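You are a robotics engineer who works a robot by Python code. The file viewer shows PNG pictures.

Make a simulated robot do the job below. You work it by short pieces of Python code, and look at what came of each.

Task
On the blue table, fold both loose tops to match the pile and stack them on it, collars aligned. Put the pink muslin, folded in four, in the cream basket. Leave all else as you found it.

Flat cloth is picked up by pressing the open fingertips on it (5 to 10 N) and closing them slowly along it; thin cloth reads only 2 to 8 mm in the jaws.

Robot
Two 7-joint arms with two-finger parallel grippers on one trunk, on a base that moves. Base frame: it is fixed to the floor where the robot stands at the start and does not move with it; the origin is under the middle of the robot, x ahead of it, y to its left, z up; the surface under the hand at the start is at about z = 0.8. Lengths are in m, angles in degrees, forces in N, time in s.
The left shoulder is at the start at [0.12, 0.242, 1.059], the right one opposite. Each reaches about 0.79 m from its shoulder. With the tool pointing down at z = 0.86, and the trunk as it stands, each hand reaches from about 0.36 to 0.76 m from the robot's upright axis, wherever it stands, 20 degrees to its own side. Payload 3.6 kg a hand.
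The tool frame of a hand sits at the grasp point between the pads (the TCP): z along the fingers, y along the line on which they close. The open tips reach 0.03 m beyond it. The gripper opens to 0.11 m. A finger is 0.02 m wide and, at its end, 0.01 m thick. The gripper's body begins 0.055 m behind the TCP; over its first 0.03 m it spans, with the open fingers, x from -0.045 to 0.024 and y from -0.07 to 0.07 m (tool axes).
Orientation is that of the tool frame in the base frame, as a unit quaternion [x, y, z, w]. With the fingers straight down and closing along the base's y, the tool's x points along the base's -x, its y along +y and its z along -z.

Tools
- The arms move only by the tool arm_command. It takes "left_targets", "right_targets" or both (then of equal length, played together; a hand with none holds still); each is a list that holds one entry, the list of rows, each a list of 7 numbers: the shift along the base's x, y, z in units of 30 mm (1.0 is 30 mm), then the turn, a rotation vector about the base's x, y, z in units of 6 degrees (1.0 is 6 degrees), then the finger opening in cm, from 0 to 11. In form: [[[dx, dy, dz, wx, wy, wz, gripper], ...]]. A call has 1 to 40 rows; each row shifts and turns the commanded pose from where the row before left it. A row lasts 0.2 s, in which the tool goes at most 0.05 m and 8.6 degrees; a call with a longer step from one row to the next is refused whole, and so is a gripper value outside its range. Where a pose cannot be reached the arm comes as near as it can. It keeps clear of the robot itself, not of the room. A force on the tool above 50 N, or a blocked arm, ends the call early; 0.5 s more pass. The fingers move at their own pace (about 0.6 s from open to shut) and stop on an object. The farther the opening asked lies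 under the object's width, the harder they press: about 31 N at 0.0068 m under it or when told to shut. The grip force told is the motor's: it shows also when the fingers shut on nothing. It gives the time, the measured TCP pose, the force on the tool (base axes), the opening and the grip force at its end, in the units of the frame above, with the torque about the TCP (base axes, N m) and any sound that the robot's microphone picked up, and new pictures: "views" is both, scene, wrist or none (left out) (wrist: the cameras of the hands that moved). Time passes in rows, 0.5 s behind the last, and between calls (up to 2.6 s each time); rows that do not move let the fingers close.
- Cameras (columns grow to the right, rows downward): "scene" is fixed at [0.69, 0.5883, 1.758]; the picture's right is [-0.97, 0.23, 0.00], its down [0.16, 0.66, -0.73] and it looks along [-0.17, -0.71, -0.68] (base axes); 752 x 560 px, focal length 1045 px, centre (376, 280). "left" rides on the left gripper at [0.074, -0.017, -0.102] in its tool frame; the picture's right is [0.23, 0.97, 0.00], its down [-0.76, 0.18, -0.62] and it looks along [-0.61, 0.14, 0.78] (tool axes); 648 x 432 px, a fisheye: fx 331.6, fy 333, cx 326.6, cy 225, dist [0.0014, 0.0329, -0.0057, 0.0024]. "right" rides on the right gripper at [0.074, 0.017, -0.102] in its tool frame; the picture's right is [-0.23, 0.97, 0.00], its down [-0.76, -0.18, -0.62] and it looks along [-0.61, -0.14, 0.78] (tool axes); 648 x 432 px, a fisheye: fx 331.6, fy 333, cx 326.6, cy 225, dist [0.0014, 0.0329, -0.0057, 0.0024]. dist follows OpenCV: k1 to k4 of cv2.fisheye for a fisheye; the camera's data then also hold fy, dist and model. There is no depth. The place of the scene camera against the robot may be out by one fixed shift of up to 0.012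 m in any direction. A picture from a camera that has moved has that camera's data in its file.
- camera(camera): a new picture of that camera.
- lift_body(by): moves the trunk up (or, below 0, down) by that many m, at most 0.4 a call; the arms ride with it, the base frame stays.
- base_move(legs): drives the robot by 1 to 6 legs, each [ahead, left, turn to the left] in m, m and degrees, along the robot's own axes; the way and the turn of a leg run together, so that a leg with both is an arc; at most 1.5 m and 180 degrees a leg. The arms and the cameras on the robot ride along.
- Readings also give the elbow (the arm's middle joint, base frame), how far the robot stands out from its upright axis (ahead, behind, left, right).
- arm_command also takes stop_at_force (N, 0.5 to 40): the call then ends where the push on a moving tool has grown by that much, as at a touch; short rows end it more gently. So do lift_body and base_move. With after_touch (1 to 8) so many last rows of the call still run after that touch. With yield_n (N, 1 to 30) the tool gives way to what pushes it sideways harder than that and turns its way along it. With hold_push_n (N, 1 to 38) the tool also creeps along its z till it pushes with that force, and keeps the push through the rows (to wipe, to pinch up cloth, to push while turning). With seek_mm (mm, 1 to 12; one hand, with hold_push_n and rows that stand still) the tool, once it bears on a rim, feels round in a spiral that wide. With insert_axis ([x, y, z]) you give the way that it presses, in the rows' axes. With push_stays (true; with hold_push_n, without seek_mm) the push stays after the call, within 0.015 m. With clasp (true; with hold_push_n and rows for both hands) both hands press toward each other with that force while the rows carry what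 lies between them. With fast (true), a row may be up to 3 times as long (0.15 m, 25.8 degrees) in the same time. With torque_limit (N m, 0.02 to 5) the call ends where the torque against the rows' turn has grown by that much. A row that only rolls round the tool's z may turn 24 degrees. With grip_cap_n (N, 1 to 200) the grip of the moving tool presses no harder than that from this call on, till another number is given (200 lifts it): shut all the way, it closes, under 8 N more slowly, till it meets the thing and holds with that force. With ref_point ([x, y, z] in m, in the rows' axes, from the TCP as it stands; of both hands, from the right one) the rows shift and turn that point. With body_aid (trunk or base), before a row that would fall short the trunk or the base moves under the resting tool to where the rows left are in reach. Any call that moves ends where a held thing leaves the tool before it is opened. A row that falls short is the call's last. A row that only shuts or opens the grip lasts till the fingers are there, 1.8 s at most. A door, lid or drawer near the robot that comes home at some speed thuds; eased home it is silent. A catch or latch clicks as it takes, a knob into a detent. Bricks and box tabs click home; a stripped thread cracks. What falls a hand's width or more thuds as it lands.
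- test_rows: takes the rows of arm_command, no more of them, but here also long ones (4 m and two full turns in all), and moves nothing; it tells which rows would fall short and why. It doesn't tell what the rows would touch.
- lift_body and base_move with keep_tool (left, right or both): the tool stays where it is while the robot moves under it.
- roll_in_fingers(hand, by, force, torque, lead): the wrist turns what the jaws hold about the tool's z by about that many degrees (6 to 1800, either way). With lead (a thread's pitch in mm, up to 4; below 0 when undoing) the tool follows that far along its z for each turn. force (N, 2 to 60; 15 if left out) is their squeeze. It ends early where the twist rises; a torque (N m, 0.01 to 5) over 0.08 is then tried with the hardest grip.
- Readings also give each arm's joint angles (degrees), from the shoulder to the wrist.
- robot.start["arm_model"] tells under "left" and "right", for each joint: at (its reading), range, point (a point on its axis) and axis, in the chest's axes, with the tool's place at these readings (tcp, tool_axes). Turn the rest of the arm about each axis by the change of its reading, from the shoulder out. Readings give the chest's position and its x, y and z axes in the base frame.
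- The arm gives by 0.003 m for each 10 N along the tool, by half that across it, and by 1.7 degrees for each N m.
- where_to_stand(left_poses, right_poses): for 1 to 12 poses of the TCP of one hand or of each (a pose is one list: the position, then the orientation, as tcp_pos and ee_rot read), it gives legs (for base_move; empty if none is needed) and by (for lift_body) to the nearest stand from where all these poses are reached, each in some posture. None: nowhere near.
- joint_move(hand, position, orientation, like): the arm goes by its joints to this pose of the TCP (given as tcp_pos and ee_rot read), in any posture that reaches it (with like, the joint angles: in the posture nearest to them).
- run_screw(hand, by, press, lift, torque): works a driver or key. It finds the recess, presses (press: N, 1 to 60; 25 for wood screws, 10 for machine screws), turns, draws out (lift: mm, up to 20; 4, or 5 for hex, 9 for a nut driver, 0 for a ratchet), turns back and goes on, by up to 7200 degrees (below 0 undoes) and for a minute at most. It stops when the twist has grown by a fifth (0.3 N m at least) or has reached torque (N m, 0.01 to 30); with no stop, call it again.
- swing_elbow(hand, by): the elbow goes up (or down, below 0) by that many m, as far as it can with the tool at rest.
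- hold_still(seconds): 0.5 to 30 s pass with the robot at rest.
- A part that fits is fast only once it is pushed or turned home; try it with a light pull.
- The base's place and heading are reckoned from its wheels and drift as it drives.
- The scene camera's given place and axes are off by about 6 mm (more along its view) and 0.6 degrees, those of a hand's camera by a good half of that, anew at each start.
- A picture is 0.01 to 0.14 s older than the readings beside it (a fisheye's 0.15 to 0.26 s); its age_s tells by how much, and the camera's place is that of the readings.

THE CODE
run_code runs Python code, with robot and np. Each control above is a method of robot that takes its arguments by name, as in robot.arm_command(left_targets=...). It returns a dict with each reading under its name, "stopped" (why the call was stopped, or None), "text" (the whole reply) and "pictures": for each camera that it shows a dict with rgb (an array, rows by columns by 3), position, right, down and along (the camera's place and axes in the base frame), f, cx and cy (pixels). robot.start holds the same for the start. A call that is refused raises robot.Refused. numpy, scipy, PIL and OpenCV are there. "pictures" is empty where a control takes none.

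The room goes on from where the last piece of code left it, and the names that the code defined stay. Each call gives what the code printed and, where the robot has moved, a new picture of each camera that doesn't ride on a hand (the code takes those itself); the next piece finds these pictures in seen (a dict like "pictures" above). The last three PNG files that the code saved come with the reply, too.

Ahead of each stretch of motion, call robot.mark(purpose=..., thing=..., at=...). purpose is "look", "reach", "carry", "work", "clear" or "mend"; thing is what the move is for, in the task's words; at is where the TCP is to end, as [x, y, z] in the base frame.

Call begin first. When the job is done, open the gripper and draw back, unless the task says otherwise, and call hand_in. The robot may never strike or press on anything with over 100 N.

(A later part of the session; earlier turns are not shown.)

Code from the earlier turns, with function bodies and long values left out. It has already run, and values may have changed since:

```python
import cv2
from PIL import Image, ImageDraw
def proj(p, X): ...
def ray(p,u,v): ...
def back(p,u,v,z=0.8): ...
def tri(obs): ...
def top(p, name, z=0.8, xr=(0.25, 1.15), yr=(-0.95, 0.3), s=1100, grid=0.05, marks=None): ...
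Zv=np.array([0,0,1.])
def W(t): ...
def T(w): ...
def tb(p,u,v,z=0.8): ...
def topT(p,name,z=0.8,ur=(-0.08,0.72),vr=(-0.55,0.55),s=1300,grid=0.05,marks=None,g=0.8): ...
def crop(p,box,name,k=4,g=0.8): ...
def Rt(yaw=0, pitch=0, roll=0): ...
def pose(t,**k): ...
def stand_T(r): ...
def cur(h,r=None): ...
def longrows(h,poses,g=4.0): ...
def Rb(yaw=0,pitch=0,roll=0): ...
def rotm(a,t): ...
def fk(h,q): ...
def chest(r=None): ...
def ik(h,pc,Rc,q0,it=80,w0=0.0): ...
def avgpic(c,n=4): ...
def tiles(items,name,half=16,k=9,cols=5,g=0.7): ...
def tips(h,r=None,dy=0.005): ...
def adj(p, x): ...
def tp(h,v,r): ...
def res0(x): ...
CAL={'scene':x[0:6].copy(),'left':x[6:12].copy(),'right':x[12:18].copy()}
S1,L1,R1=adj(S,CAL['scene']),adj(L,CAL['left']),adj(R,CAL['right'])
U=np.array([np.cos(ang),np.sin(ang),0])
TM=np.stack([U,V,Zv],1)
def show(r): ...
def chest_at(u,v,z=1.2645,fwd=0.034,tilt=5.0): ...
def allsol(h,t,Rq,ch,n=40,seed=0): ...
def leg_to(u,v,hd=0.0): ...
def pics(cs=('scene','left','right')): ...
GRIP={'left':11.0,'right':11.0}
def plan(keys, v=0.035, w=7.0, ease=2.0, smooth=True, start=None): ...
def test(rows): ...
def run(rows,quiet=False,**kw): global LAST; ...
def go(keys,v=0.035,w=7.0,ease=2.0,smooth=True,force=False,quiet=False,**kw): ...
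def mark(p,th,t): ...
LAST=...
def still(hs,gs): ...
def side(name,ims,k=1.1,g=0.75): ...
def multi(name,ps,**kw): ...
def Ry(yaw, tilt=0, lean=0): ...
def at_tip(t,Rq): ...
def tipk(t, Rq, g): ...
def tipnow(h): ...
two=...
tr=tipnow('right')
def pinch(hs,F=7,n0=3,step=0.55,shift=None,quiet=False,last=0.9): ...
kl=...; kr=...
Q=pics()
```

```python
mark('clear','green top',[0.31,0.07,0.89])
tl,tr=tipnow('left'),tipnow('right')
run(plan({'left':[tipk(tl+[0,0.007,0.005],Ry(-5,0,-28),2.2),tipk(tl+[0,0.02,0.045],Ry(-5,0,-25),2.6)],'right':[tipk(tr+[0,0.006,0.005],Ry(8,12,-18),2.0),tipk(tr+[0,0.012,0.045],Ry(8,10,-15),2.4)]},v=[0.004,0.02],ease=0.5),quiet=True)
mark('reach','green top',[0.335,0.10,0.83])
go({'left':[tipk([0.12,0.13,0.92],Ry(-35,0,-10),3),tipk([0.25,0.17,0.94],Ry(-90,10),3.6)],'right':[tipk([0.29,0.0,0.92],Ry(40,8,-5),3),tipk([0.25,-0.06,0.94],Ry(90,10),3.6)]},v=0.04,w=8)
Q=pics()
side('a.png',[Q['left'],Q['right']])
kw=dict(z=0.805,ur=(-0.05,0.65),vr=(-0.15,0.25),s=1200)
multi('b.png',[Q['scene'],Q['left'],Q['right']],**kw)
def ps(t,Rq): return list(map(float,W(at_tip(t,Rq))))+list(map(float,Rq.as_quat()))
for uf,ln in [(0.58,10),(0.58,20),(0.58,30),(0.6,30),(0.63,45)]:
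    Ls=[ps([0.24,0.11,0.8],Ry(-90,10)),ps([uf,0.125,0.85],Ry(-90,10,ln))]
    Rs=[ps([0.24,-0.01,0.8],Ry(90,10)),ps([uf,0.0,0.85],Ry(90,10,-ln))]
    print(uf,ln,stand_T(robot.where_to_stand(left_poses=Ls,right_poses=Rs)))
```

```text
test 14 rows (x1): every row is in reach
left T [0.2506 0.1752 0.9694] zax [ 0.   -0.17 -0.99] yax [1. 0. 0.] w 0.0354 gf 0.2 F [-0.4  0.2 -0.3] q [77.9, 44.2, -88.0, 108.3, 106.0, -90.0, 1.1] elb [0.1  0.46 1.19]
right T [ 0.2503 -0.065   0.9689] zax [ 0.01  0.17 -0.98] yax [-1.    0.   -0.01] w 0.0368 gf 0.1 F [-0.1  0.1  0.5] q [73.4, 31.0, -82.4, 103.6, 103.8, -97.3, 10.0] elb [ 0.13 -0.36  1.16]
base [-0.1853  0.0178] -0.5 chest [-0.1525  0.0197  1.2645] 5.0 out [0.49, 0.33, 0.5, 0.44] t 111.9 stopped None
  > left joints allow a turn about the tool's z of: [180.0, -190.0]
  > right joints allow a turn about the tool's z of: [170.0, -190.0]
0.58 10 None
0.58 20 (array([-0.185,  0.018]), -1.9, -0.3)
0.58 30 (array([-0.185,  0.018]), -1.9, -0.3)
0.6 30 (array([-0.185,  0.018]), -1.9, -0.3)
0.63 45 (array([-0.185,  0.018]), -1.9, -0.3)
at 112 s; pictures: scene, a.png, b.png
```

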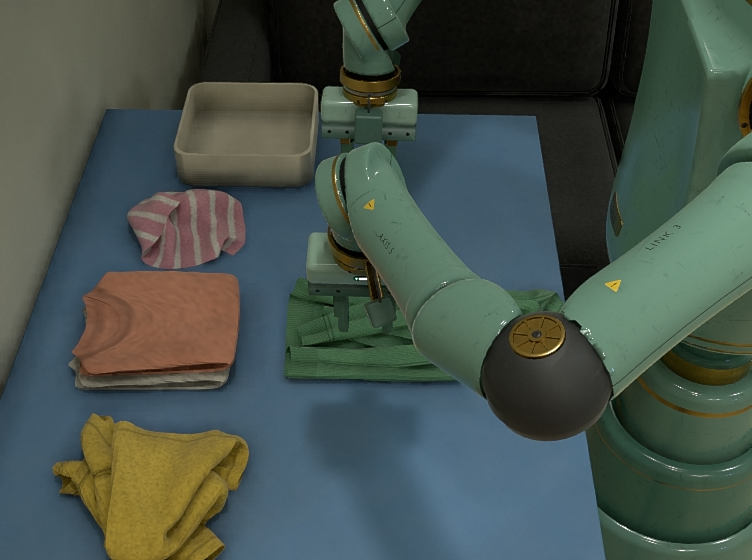

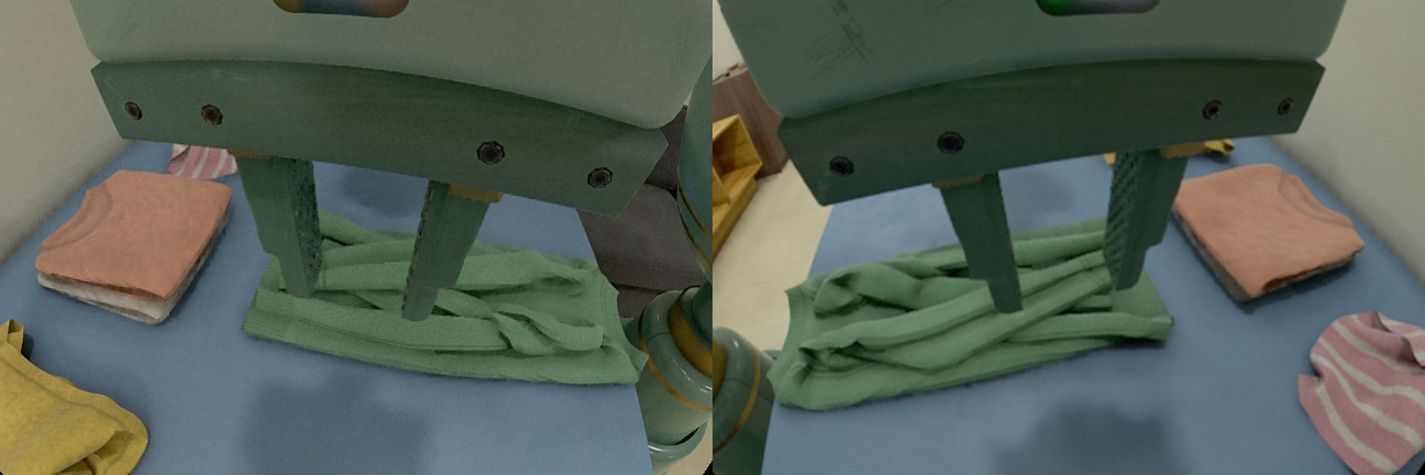

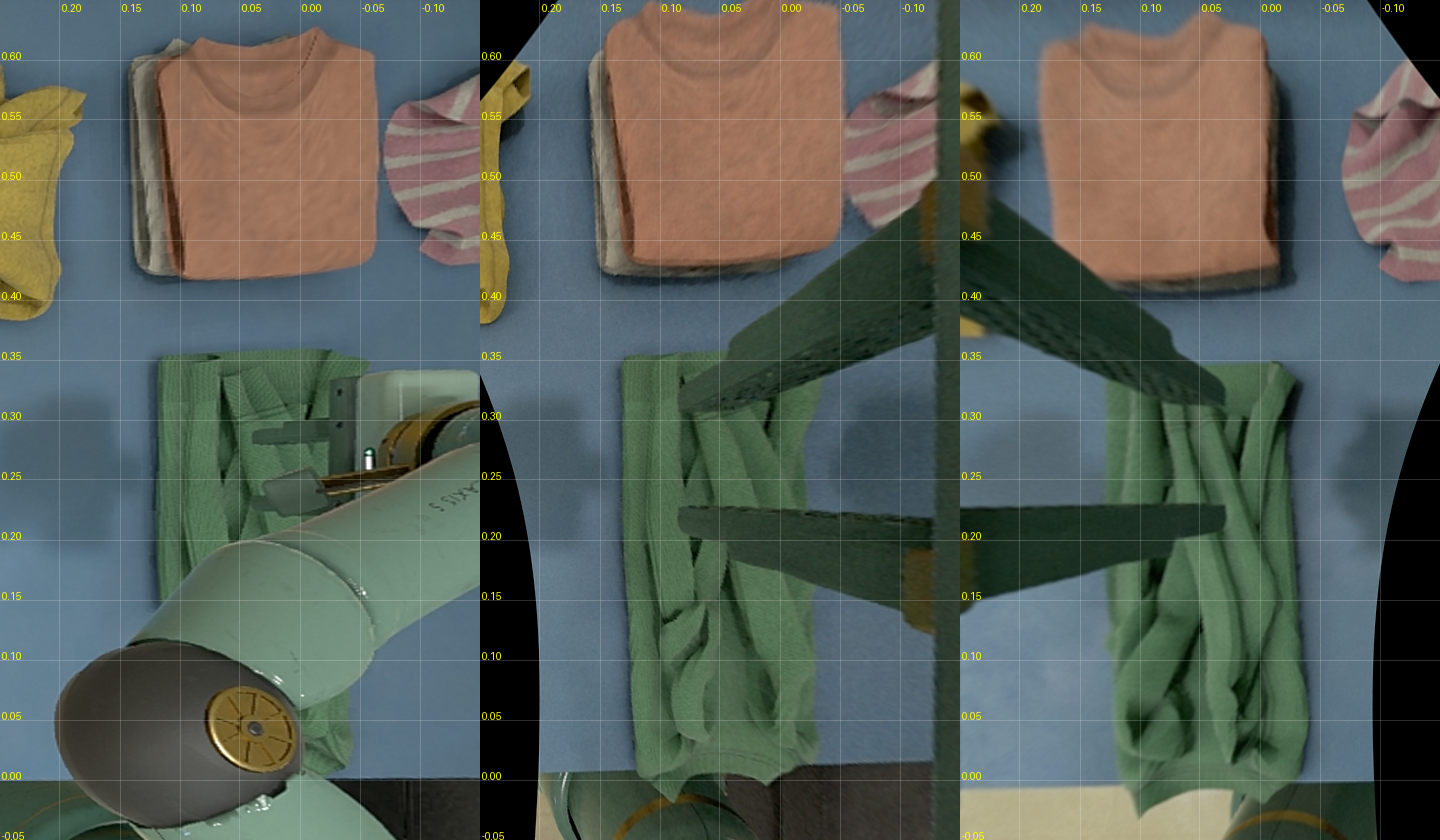

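```python
def planemap(p,org,a,b,ar,br,s=1300,grid=0.05,g=0.65):
    Wd=int((ar[1]-ar[0])*s);H=int((br[1]-br[0])*s)
    A=ar[0]+(np.arange(Wd)+.5)/s;B=br[1]-(np.arange(H)+.5)/s
    X=np.asarray(org)+A[None,:,None]*np.asarray(a)+B[:,None,None]*np.asarray(b)
    uv=proj(p,X).astype(np.float32);im=cv2.remap(p['rgb'],uv[...,0],uv[...,1],cv2.INTER_CUBIC)
    I=Image.fromarray(np.clip(255*(im/255.)**g,0,255).astype(np.uint8));D=ImageDraw.Draw(I,'RGBA')
    for x in np.arange(np.ceil(ar[0]/grid)*grid,ar[1],grid):
        D.line([((x-ar[0])*s,0),((x-ar[0])*s,H)],fill=(255,255,255,60));D.text(((x-ar[0])*s+2,2),f'{x:.2f}',fill=(255,255,0,255))
    for y in np.arange(np.ceil(br[0]/grid)*grid,br[1],grid):
        D.line([(0,(br[1]-y)*s),(Wd,(br[1]-y)*s)],fill=(255,255,255,60));D.text((2,(br[1]-y)*s-10),f'{y:.2f}',fill=(255,255,0,255))
    return I
x,y,hd=LAST['robot x, y, heading']
A=planemap(Q['scene'],[x,y,0],U,Zv,(-0.15,0.35),(0.55,1.35))
B=planemap(S1,[-0.002,-0.003,0],[1,0,0],Zv,(-0.15,0.35),(0.55,1.35))
two('a.png',A,B)
for name,ch in [('-0.2',chest_at(-0.185,0.018,1.0636,0.103,16.2)),('-0.1 @-0.11',chest_at(-0.11,0.018,1.164,0.06,9))]:
  for uf,ln in [(0.58,15),(0.58,25),(0.6,35),(0.63,45),(0.64,55)]:
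    o=''
    for h,v,Rq in [('left',0.125,Ry(-90,10,ln)),('right',0.0,Ry(90,10,-ln))]:
        q,e=ik(h,ch[1].T@(W(at_tip([uf,v,0.85],Rq))-ch[0]),ch[1].T@Rq.as_matrix(),LAST[h+'_joint angles']);o+=f' {np.round(q).astype(int)} e={e:.3f}'
    print(name,uf,ln,o)
```

```text
-0.2 0.58 15  [102   4 -73  30 103 -92 -37] e=0.000 [105 -17 -50   2  78 -86 -46] e=0.013
-0.2 0.58 25  [ 97  15 -73  55  91 -85 -25] e=0.000 [ 97  -1 -68  42  83 -86 -23] e=0.000
-0.2 0.6 35  [ 94  17 -73  60  77 -76 -21] e=0.000 [ 94   2 -69  48  70 -77 -19] e=0.000
-0.2 0.63 45  [ 92  16 -73  59  63 -65 -20] e=0.000 [ 93   1 -70  46  57 -66 -18] e=0.000
-0.2 0.64 55  [ 89  17 -75  63  46 -58 -11] e=0.000 [ 90   3 -74  51  42 -60  -8] e=0.000
-0.1 @-0.11 0.58 15  [ 84  13 -78  48  96 -81 -31] e=0.000 [ 83  -4 -71  32  88 -81 -32] e=0.000
-0.1 @-0.11 0.58 25  [ 80  19 -78  64  81 -74 -21] e=0.000 [ 79   5 -73  53  75 -77 -18] e=0.000
-0.1 @-0.11 0.6 35  [ 78  20 -79  67  66 -66 -16] e=0.000 [ 77   6 -74  57  61 -69 -13] e=0.000
-0.1 @-0.11 0.63 45  [ 76  19 -79  64  51 -56 -12] e=0.000 [ 75   4 -76  52  46 -59  -9] e=0.000
-0.1 @-0.11 0.64 55  [ 73  19 -79  65  31 -51   0] e=0.000 [ 73   4 -79  53  29 -54   2] e=0.000
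at 112 s; pictures: a.png
```

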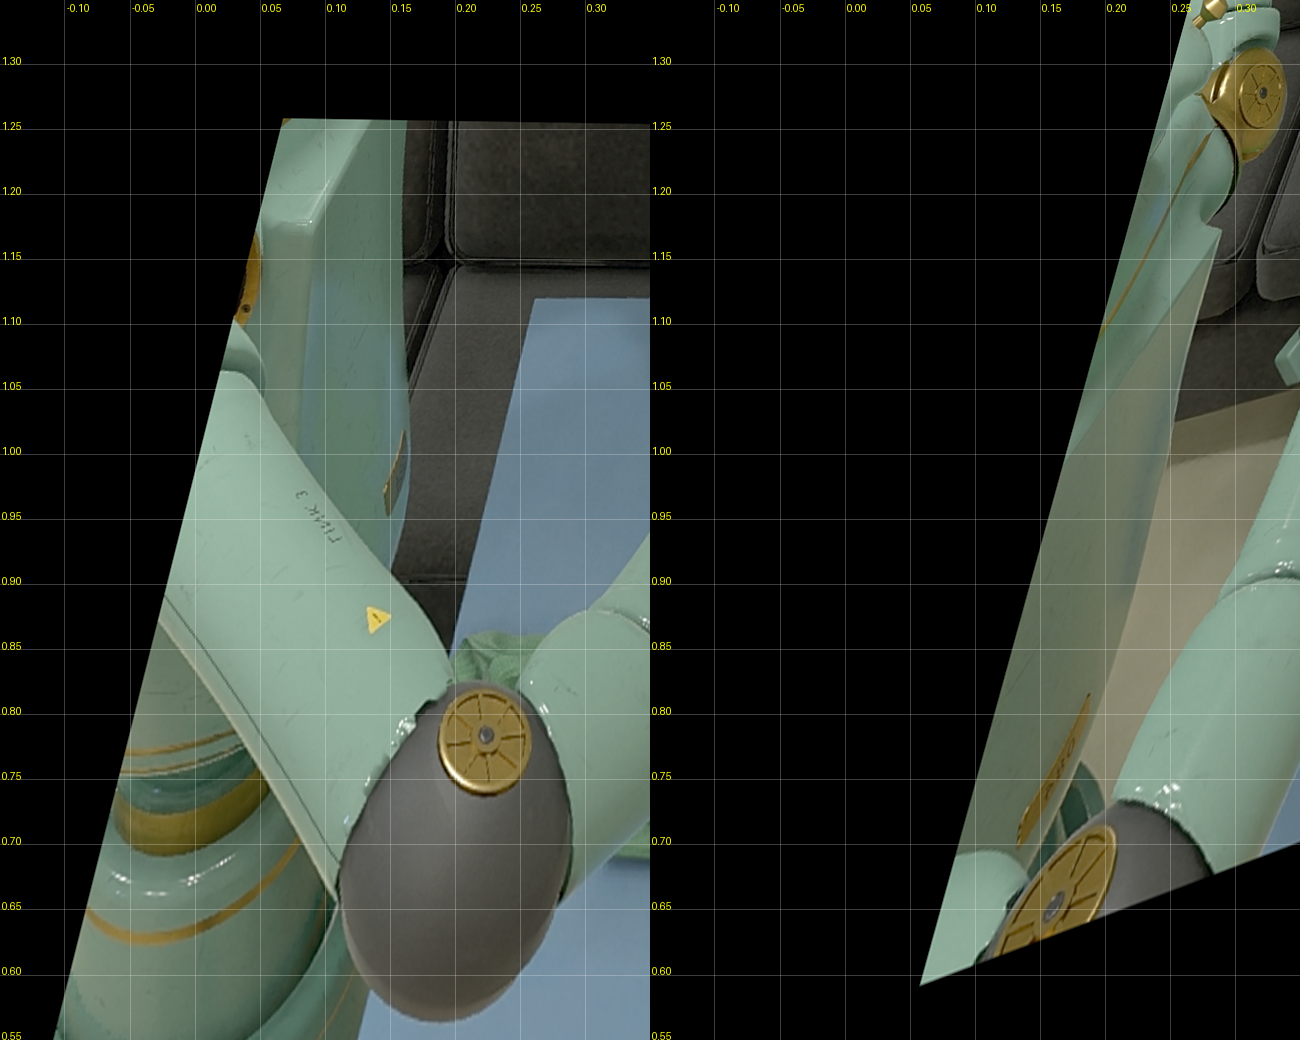

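```python
for name,ch in [('-0.115',chest_at(-0.115,0.055)),('-0.115 low',chest_at(-0.115,0.055,1.225,0.044,6.7))]:
  for uf,ln in [(0.57,25),(0.58,30),(0.58,38),(0.6,45),(0.62,50),(0.63,58),(0.64,60)]:
    o=''
    for h,v,Rq in [('left',0.125,Ry(-90,10,ln)),('right',0.0,Ry(90,10,-ln))]:
        q,e=ik(h,ch[1].T@(W(at_tip([uf,v,0.855],Rq))-ch[0]),ch[1].T@Rq.as_matrix(),LAST[h+'_joint angles']);o+=f' {np.round(q).astype(int)} e={e:.3f}'
    print(name,uf,ln,o)
x,y,hd=LAST['robot x, y, heading']
A=planemap(Q['left'],[x,y,0],U,Zv,(-0.15,0.35),(0.3,1.1))
B=planemap(Q['right'],[x,y,0],U,Zv,(-0.15,0.35),(0.3,1.1))
two('a.png',A,B)
for uf,ln in [(0.58,30),(0.6,45)]:
    Ls=[ps([0.1,0.11,0.8],Ry(-90,10)),ps([uf,0.125,0.85],Ry(-90,10,ln))]
    Rs=[ps([0.1,-0.01,0.8],Ry(90,10)),ps([uf,0.0,0.85],Ry(90,10,-ln))]
    print(uf,ln,stand_T(robot.where_to_stand(left_poses=Ls,right_poses=Rs)))
```

```text
-0.115 0.57 25  [ 71   1 -79  30  78 -56 -40] e=0.000 [ 70  -3 -72  25  73 -57 -42] e=0.000
-0.115 0.58 30  [ 70   2 -80  33  71 -51 -36] e=0.000 [ 68  -2 -73  29  66 -52 -38] e=0.000
-0.115 0.58 38  [ 67   7 -83  45  54 -47 -20] e=0.000 [ 65   4 -77  42  50 -48 -22] e=0.000
-0.115 0.6 45  [ 66   4 -84  39  42 -39 -15] e=0.000 [ 65   1 -78  36  39 -39 -17] e=0.000
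-0.115 0.62 50  [ 66  -2 -84  26  34 -29 -14] e=0.000 [ 66  -7 -80  19  33 -27 -19] e=0.000
-0.115 0.63 58  [ 64  -9 -84  11   6 -18   5] e=0.000 [ 64 -13 -78   6   1 -16   4] e=0.005
-0.115 0.64 60  [ 59 -13 -15  11 -48 -13 -13] e=0.009 [ 59 -16   7  11 -68 -12 -16] e=0.013
-0.115 low 0.57 25  [ 75   9 -80  48  77 -64 -27] e=0.000 [ 72   5 -73  45  72 -67 -28] e=0.000
-0.115 low 0.58 30  [ 74   9 -80  50  70 -60 -24] e=0.000 [ 71   6 -73  47  65 -63 -25] e=0.000
-0.115 low 0.58 38  [ 71  13 -82  58  55 -56 -12] e=0.000 [ 68  10 -76  56  51 -59 -15] e=0.000
-0.115 low 0.6 45  [ 70  11 -83  55  43 -50  -8] e=0.000 [ 68   8 -77  53  40 -52 -10] e=0.000
-0.115 low 0.62 50  [ 69   8 -82  48  34 -44  -6] e=0.000 [ 67   5 -78  46  32 -45  -8] e=0.000
-0.115 low 0.63 58  [ 66   6 -82  45  16 -40   6] e=0.000 [ 65   3 -78  43  14 -40   4] e=0.000
-0.115 low 0.64 60  [ 66   4 -82  39  10 -36   8] e=0.000 [ 66   0 -78  36   9 -35   6] e=0.000
0.58 30 None
0.6 45 None
at 112 s; pictures: scene, a.png
```

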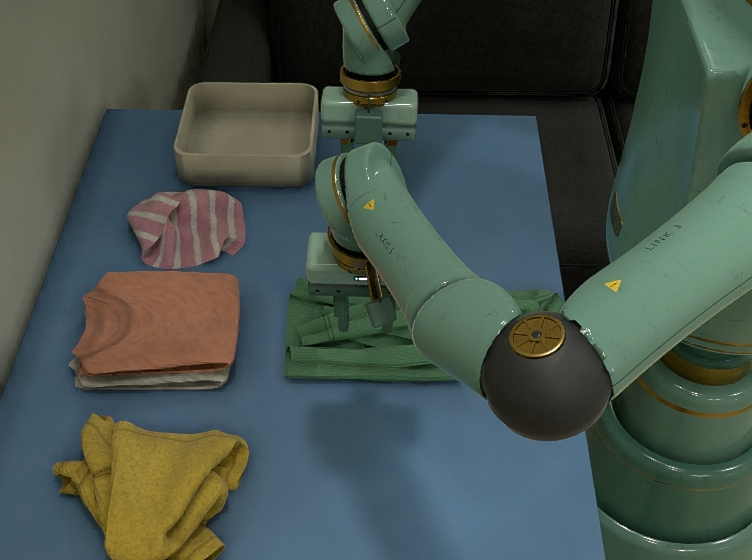

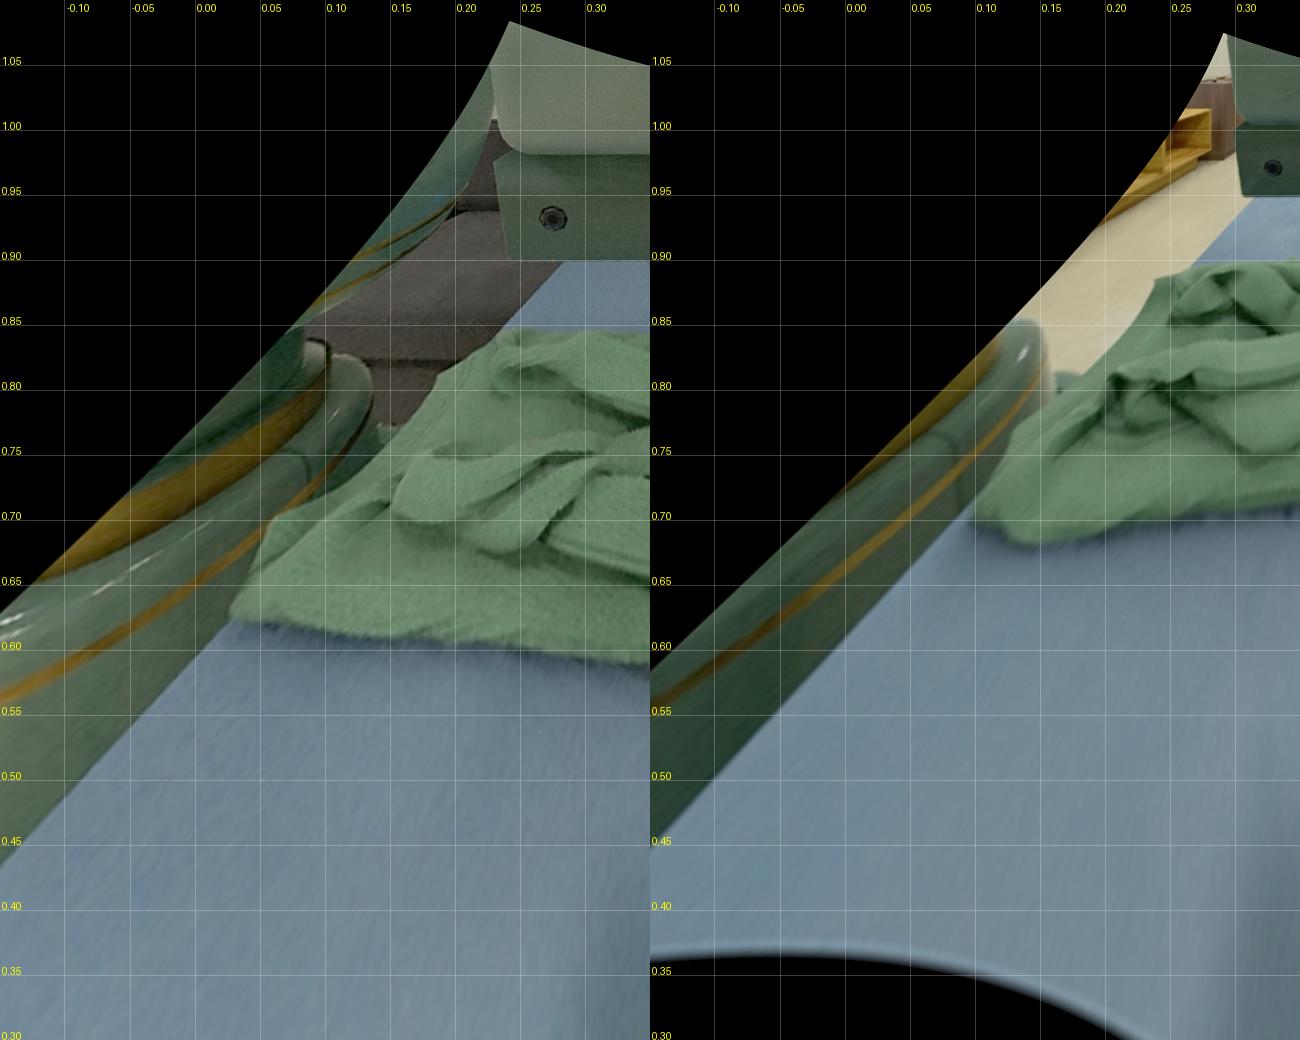

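```python
def Rf(h,lean=0,tilt=10,dyaw=0): return Ry(-90+dyaw,tilt,lean) if h=='left' else Ry(90+dyaw,tilt,-lean)
mark('reach','green top',[0.338,0.113,0.83])
lg=leg_to(-0.117,0.05);print(lg)
LAST=robot.base_move(legs=[lg]);show(LAST)
go({'left':[tipk([0.335,0.115,0.85],Rf('left',-6),3.4)],'right':[tipk([0.33,-0.008,0.85],Rf('right',-6),3.4)]},v=0.03)
Q=pics()
side('a.png',[Q['left'],Q['right']])
kw=dict(z=0.805,ur=(0.24,0.48),vr=(-0.08,0.18),s=2700,grid=0.02)
multi('b.png',[Q['left'],Q['right']],**kw)
```

```text
[0.06814250501275994, 0.032538459641291435, 0.5]
left T [0.3158 0.2099 0.9692] zax [ 0.   -0.17 -0.99] yax [ 1.    0.01 -0.  ] w 0.0354 gf 0.1 F [-0.2 -0.1 -0.1] q [77.9, 44.2, -88.0, 108.4, 106.0, -90.0, 1.3] elb [0.17 0.49 1.19]
right T [ 0.3175 -0.0296  0.9689] zax [ 0.01  0.17 -0.98] yax [-1.   -0.01 -0.01] w 0.0368 gf 0.1 F [-0.2 -0.1  0.8] q [73.5, 30.9, -82.5, 103.6, 103.8, -97.3, 10.2] elb [ 0.2  -0.33  1.16]
base [-0.1207  0.051 ] -0.1 chest [-0.0858  0.051   1.2646] 5.0 out [0.49, 0.28, 0.5, 0.44] t 113.7 stopped None
test 7 rows (x1): every row is in reach
left T [0.3373 0.119  0.8798] zax [-0.1  -0.17 -0.98] yax [ 0.99 -0.02 -0.1 ] w 0.0354 gf 0.1 F [-0.6  0.7  0.1] q [69.8, 23.0, -89.7, 83.4, 102.9, -86.0, -5.5] elb [0.2  0.39 1.14]
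right T [ 0.3327 -0.0132  0.88  ] zax [-0.1   0.17 -0.98] yax [-0.99 -0.02  0.1 ] w 0.0336 gf 0.0 F [-0.2  0.1  1. ] q [65.1, 22.2, -83.0, 83.9, 100.5, -91.9, -3.2] elb [ 0.19 -0.28  1.12]
base [-0.1207  0.051 ] -0.1 chest [-0.0862  0.0506  1.2646] 5.0 out [0.53, 0.28, 0.4, 0.4] t 115.5 stopped None
  > left joints allow a turn about the tool's z of: [170.0, -180.0]
  > right joints allow a turn about the tool's z of: [180.0, -170.0]
at 115 s; pictures: scene, a.png, b.png
```

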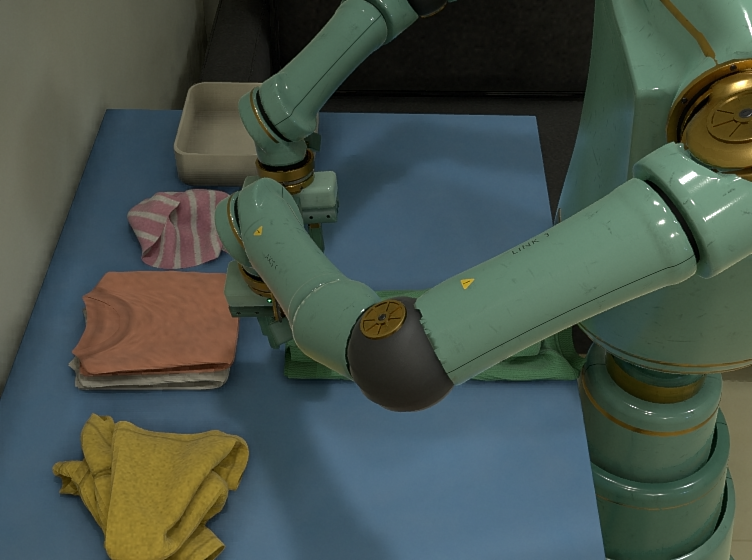

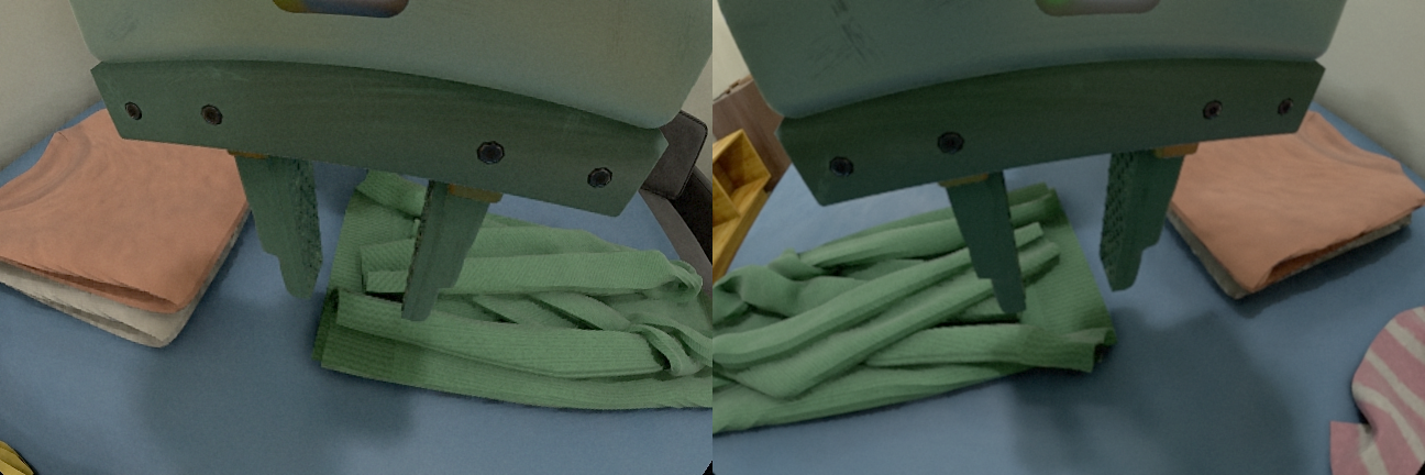

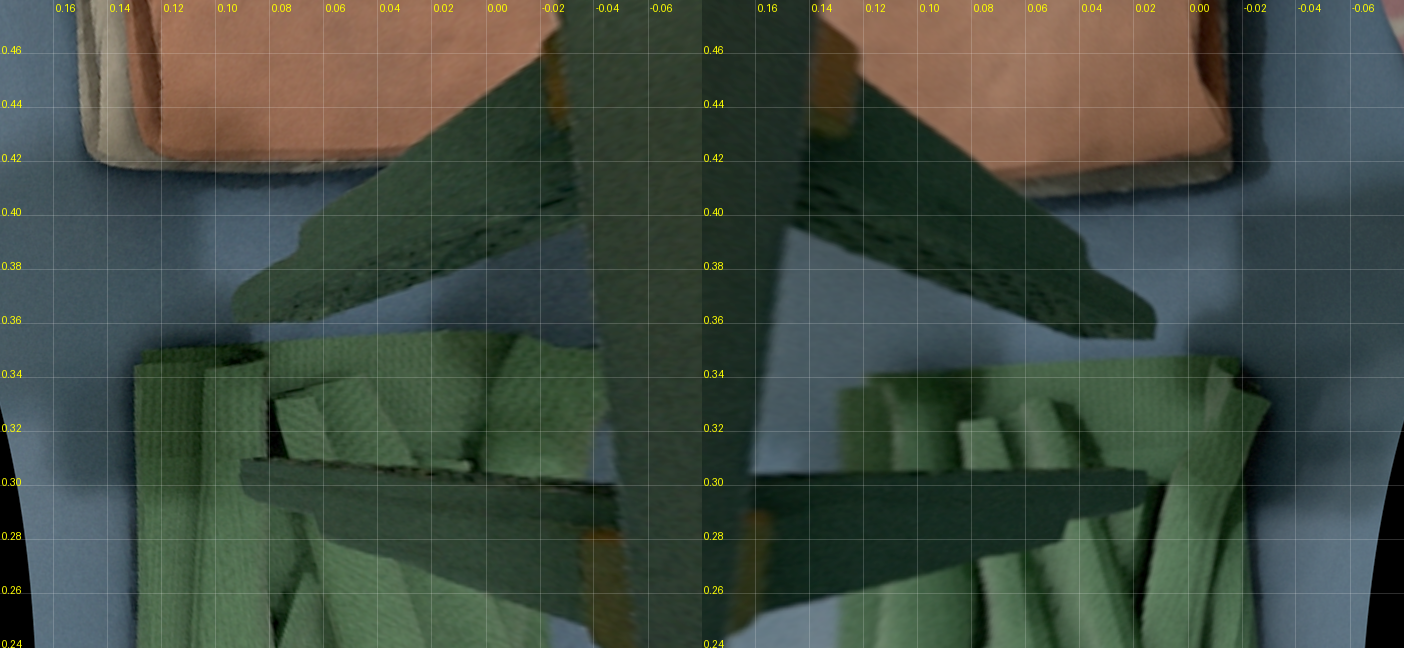

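```python
go({'left':[tipk([0.3355,0.116,0.813],Rf('left',-6),3.4)],'right':[tipk([0.3325,-0.005,0.813],Rf('right',-6),3.4)]},v=0.016,ease=1,quiet=True)
mark('work','green top',[0.3355,0.116,0.83])
pinch(['left','right'],F=8,n0=4)
Q=pics()
side('a.png',[Q['left'],Q['right']])
```

```text
test 4 rows (x1): every row is in reach
left T [0.3363 0.1194 0.8311] zax [-0.11 -0.18 -0.98] yax [ 0.99 -0.01 -0.1 ] w 0.0084 gf 4.3 F [-1.   0.9  8. ] q [64.5, 20.4, -89.4, 75.9, 98.4, -81.1, -11.5] elb [0.19 0.37 1.11]
right T [ 0.3336 -0.007   0.8314] zax [-0.11  0.18 -0.98] yax [-0.99 -0.02  0.11] w 0.0035 gf 26.1 F [-1.1  0.9  8.2] q [60.2, 18.8, -82.7, 75.5, 95.5, -86.2, -10.5] elb [ 0.19 -0.26  1.09]
base [-0.1207  0.051 ] -0.1 chest [-0.0874  0.051   1.2645] 4.9 out [0.53, 0.28, 0.38, 0.38] t 124.7 stopped None
  > left joints allow a turn about the tool's z of: [160.0, -210.0]
  > right joints allow a turn about the tool's z of: [180.0, -160.0]
at 125 s; pictures: scene, a.png
```

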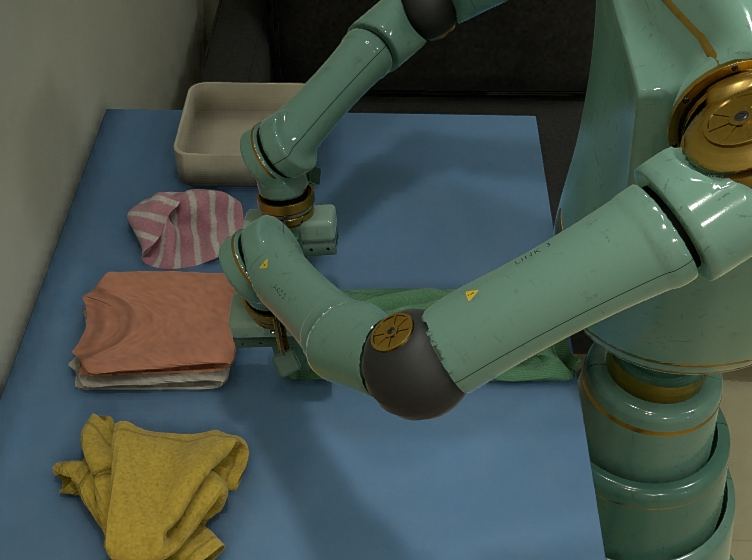

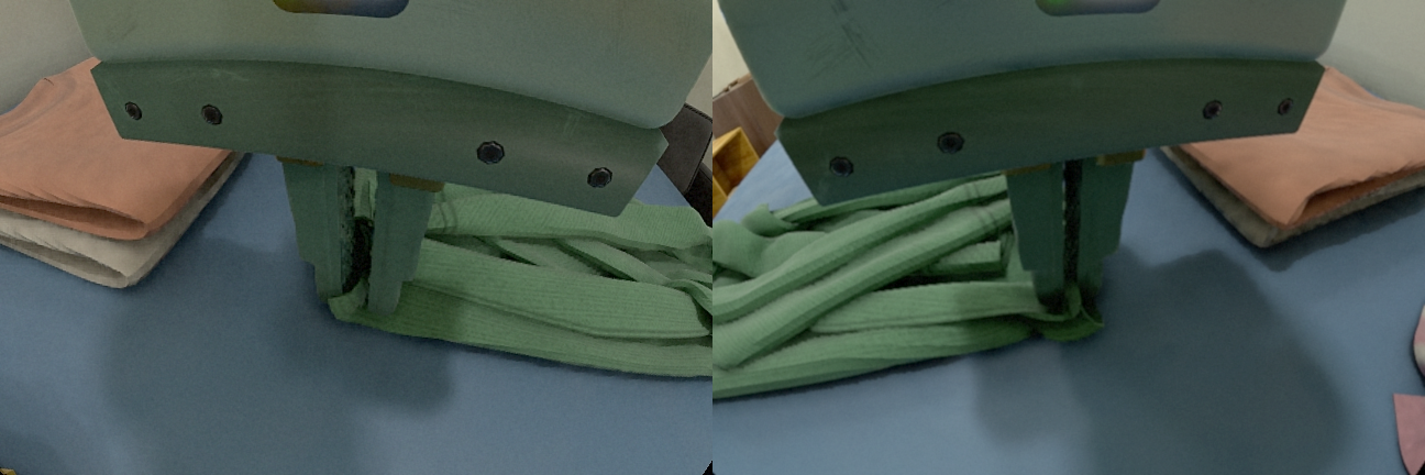

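```python
mark('carry','green top',[0.54,0.135,0.88])
def both(path,vl,vr,dul=0.0,dur=-0.003,g=0,tilt=10):
    # path rows: u, dv, z, lean
    return {'left':[tipk([u+dul,vl+dv,z],Rf('left',ln,tilt),g) for u,dv,z,ln in path],'right':[tipk([u+dur,vr+dv,z],Rf('right',ln,tilt),g) for u,dv,z,ln in path]}
go(both([(0.345,0.004,0.84,-6),(0.40,0.012,0.882,0),(0.47,0.017,0.897,10),(0.525,0.019,0.885,21),(0.553,0.020,0.856,27)],0.115,-0.003),v=0.02)
Q=pics()
side('a.png',[Q['left'],Q['right']])
crop(Q['scene'],(40,200,480,440),'b.png',3)
```

```text
test 16 rows (x1): every row is in reach
left T [0.5405 0.1395 0.8781] zax [ 0.45 -0.16 -0.88] yax [0.89 0.07 0.45] w 0.0046 gf 29.2 F [-1.2  0.3  0.1] q [69.5, 9.0, -82.5, 44.8, 72.8, -55.6, -30.4] elb [0.22 0.31 1.13]
right T [0.5368 0.0116 0.8786] zax [ 0.46  0.15 -0.88] yax [-0.89  0.08 -0.45] w 0.0032 gf 25.3 F [ 0.2 -1.5  0. ] q [68.6, 0.3, -79.0, 37.4, 68.2, -57.0, -28.8] elb [ 0.21 -0.16  1.13]
base [-0.1207  0.051 ] -0.1 chest [-0.0862  0.0507  1.2645] 5.0 out [0.68, 0.28, 0.33, 0.3] t 128.4 stopped None
  > left joints allow a turn about the tool's z of: [140.0, -210.0]
  > right joints allow a turn about the tool's z of: [210.0, -140.0]
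at 130 s; pictures: scene, a.png, b.png
```

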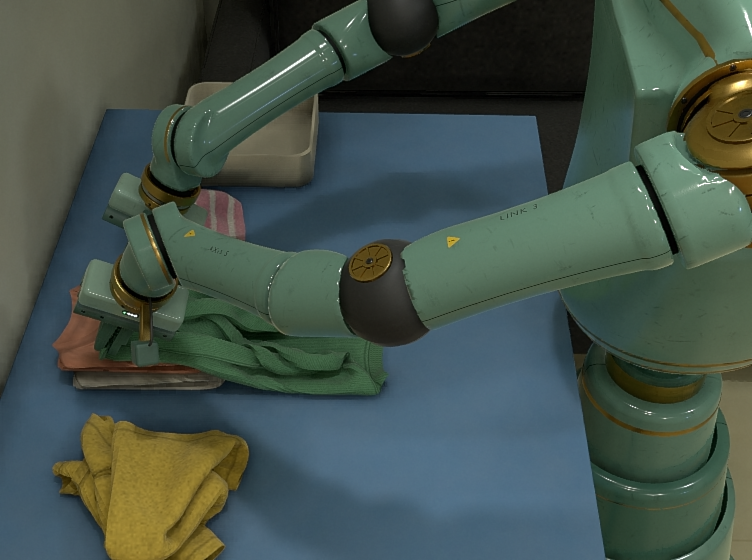

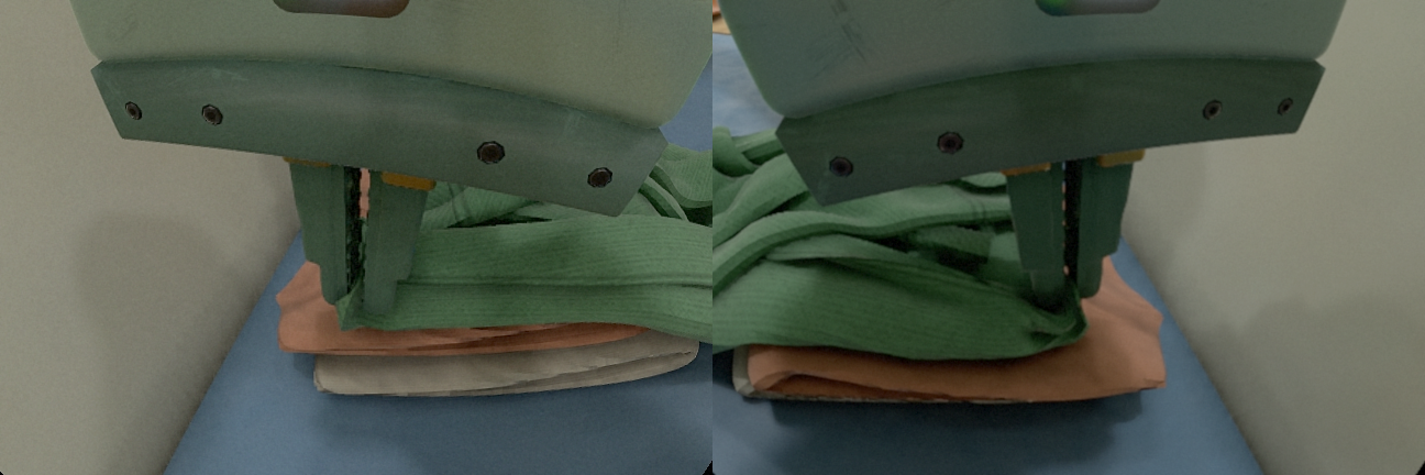

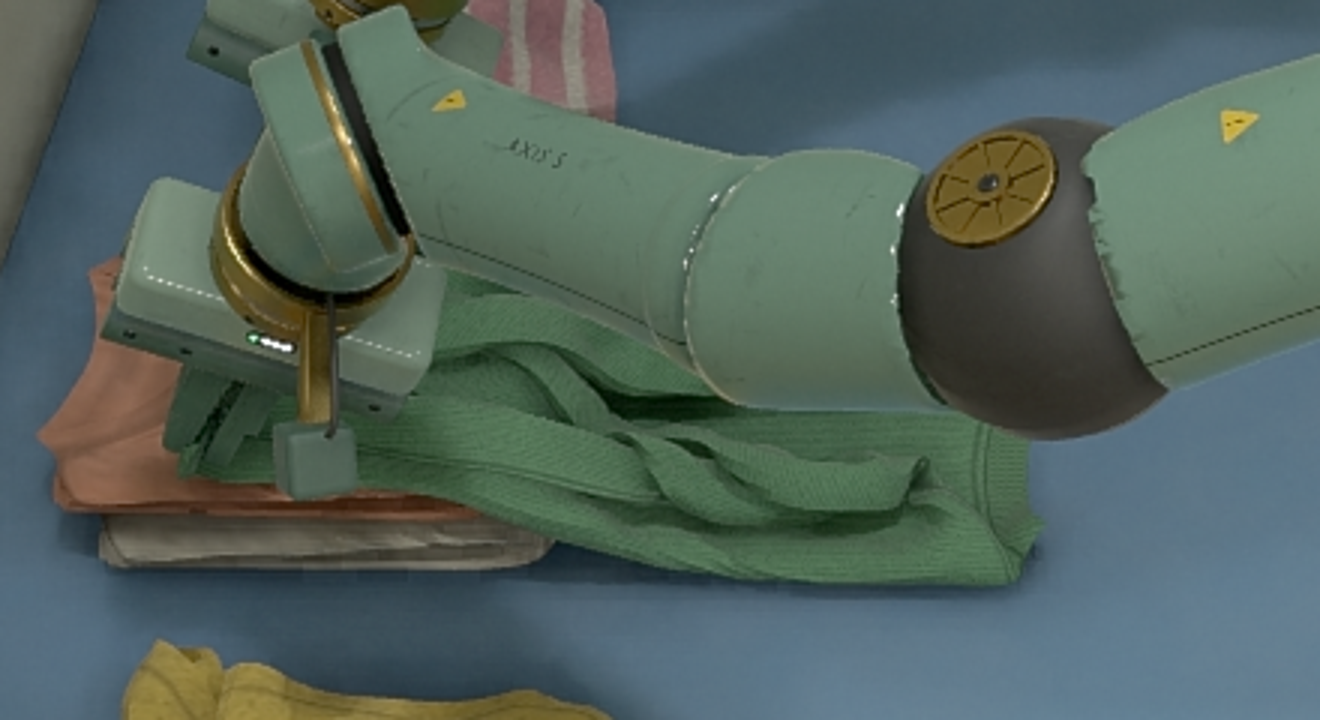

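```python
Sx=adj(avgpic('scene'),CAL['scene'])
A=crop(S1,(40,260,260,410),'a.png',4);B=crop(Sx,(40,260,260,410),'a.png',4)
Image.fromarray(np.concatenate([np.array(A),np.array(B)],0)).save('a.png')
Lx=adj(avgpic('left'),CAL['left']);Rx=adj(avgpic('right'),CAL['right'])
A=planemap(Lx,W([0,0.15,0]),U,Zv,(0.35,0.68),(0.77,0.89),s=4200,grid=0.02)
B=planemap(Rx,W([0,-0.017,0]),U,Zv,(0.35,0.68),(0.77,0.89),s=4200,grid=0.02)
Image.fromarray(np.concatenate([np.array(A),np.array(B)],0)).save('b.png')
```

```text
at 131 s; pictures: a.png, b.png
```

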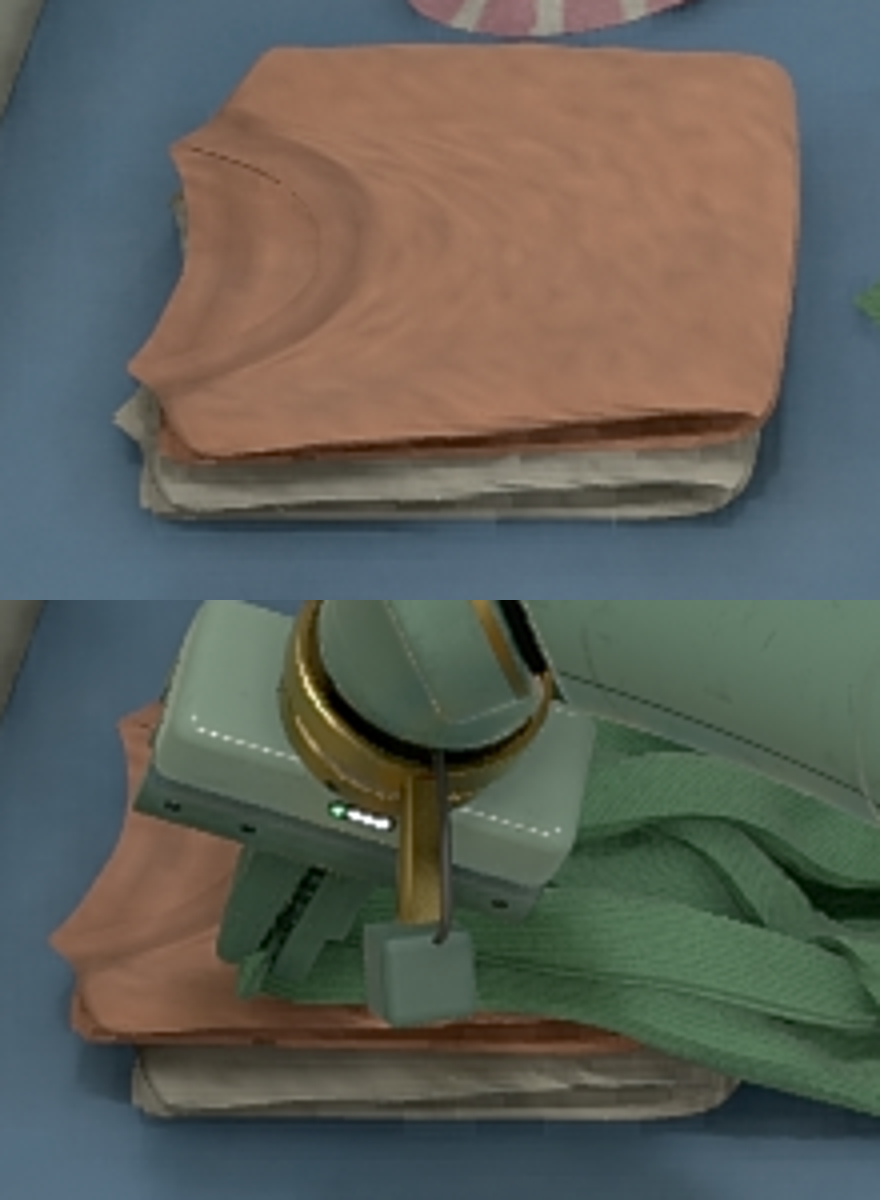

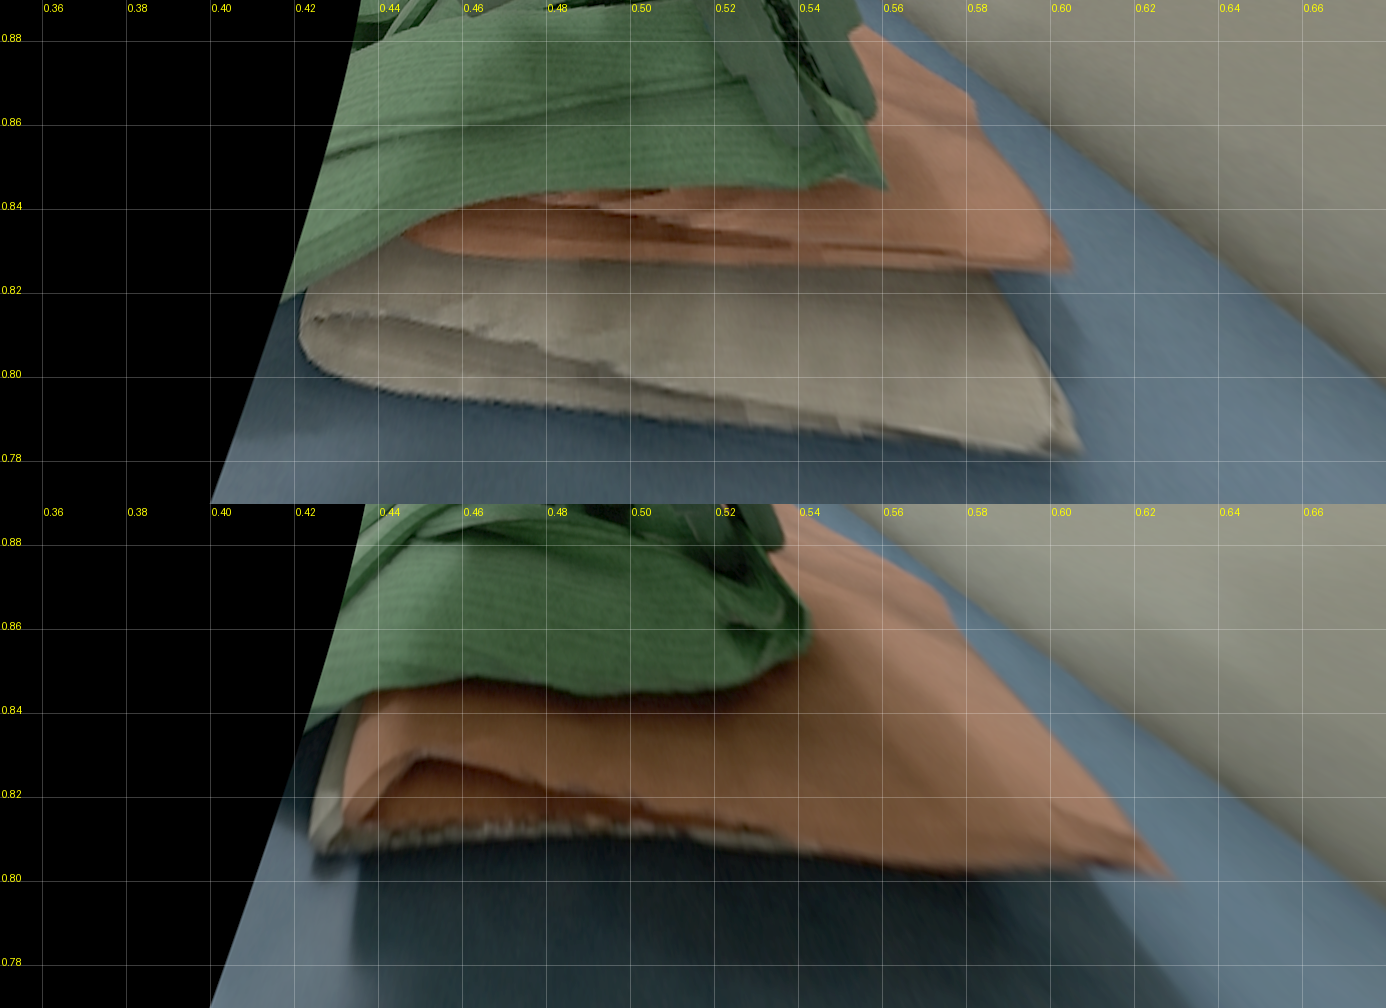

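```python
def shiftrows(d,n,g=None):
    return {h:[[*map(float,TM@np.asarray(d[h],float)/0.03/n),0,0,0,float(GRIP[h] if g is None else g)]]*n for h in d}
mark('mend','pile',[0.522,0.15,0.872])
run(shiftrows({'left':[0,0,-0.014],'right':[0,0,-0.014]},7),stop_at_force=1.0)
run(shiftrows({'left':[-0.012,0.007,0],'right':[-0.009,0.007,0]},4))
Sx=adj(avgpic('scene'),CAL['scene'])
A=crop(S1,(40,260,260,410),'a.png',4);B=crop(Sx,(40,260,260,410),'a.png',4)
Image.fromarray(np.concatenate([np.array(A),np.array(B)],0)).save('a.png')
Q=pics();side('b.png',[Q['left'],Q['right']])
```

```text
left T [0.5405 0.1395 0.8764] zax [ 0.45 -0.16 -0.88] yax [0.89 0.07 0.45] w 0.0046 gf 28.1 F [-1.3  0.3  0.5] q [69.3, 8.7, -82.4, 44.2, 72.7, -55.3, -30.8] elb [0.22 0.31 1.13]
right T [0.5375 0.0115 0.8765] zax [ 0.46  0.15 -0.88] yax [-0.89  0.08 -0.45] w 0.0032 gf 25.5 F [-0.  -1.8  0.1] q [68.5, -0.1, -78.8, 36.5, 68.2, -56.6, -29.5] elb [ 0.21 -0.16  1.13]
base [-0.1207  0.051 ] -0.1 chest [-0.0861  0.0508  1.2645] 5.0 out [0.68, 0.28, 0.33, 0.3] t 132.0 stopped stopped in row 3 (left hand): the force on the tool changed by as much as was asked; the commanded pose now lies on the row's line, as far along as the tool got
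  > left joints allow a turn about the tool's z of: [140.0, -210.0]
  > right joints allow a turn about the tool's z of: [210.0, -140.0]
  > stopped in row 3 (left hand): the force on the tool changed by as much as was asked; the commanded pose now lies on the row's line, as far along as the tool got
left T [0.5279 0.1465 0.8762] zax [ 0.45 -0.16 -0.88] yax [0.89 0.07 0.45] w 0.0046 gf 27.8 F [0.1 0.4 0.3] q [68.6, 12.9, -83.1, 51.9, 70.5, -56.8, -25.7] elb [0.21 0.33 1.13]
right T [0.528  0.0186 0.8771] zax [ 0.46  0.15 -0.88] yax [-0.89  0.08 -0.45] w 0.0032 gf 25.2 F [ 0.1 -1.8  0.2] q [67.9, 1.4, -79.6, 41.5, 66.5, -58.4, -24.8] elb [ 0.21 -0.17  1.13]
base [-0.1207  0.051 ] -0.1 chest [-0.086   0.0505  1.2645] 5.0 out [0.67, 0.28, 0.35, 0.3] t 133.7 stopped None
  > left joints allow a turn about the tool's z of: [150.0, -210.0]
  > right joints allow a turn about the tool's z of: [210.0, -150.0]
at 134 s; pictures: scene, a.png, b.png
```

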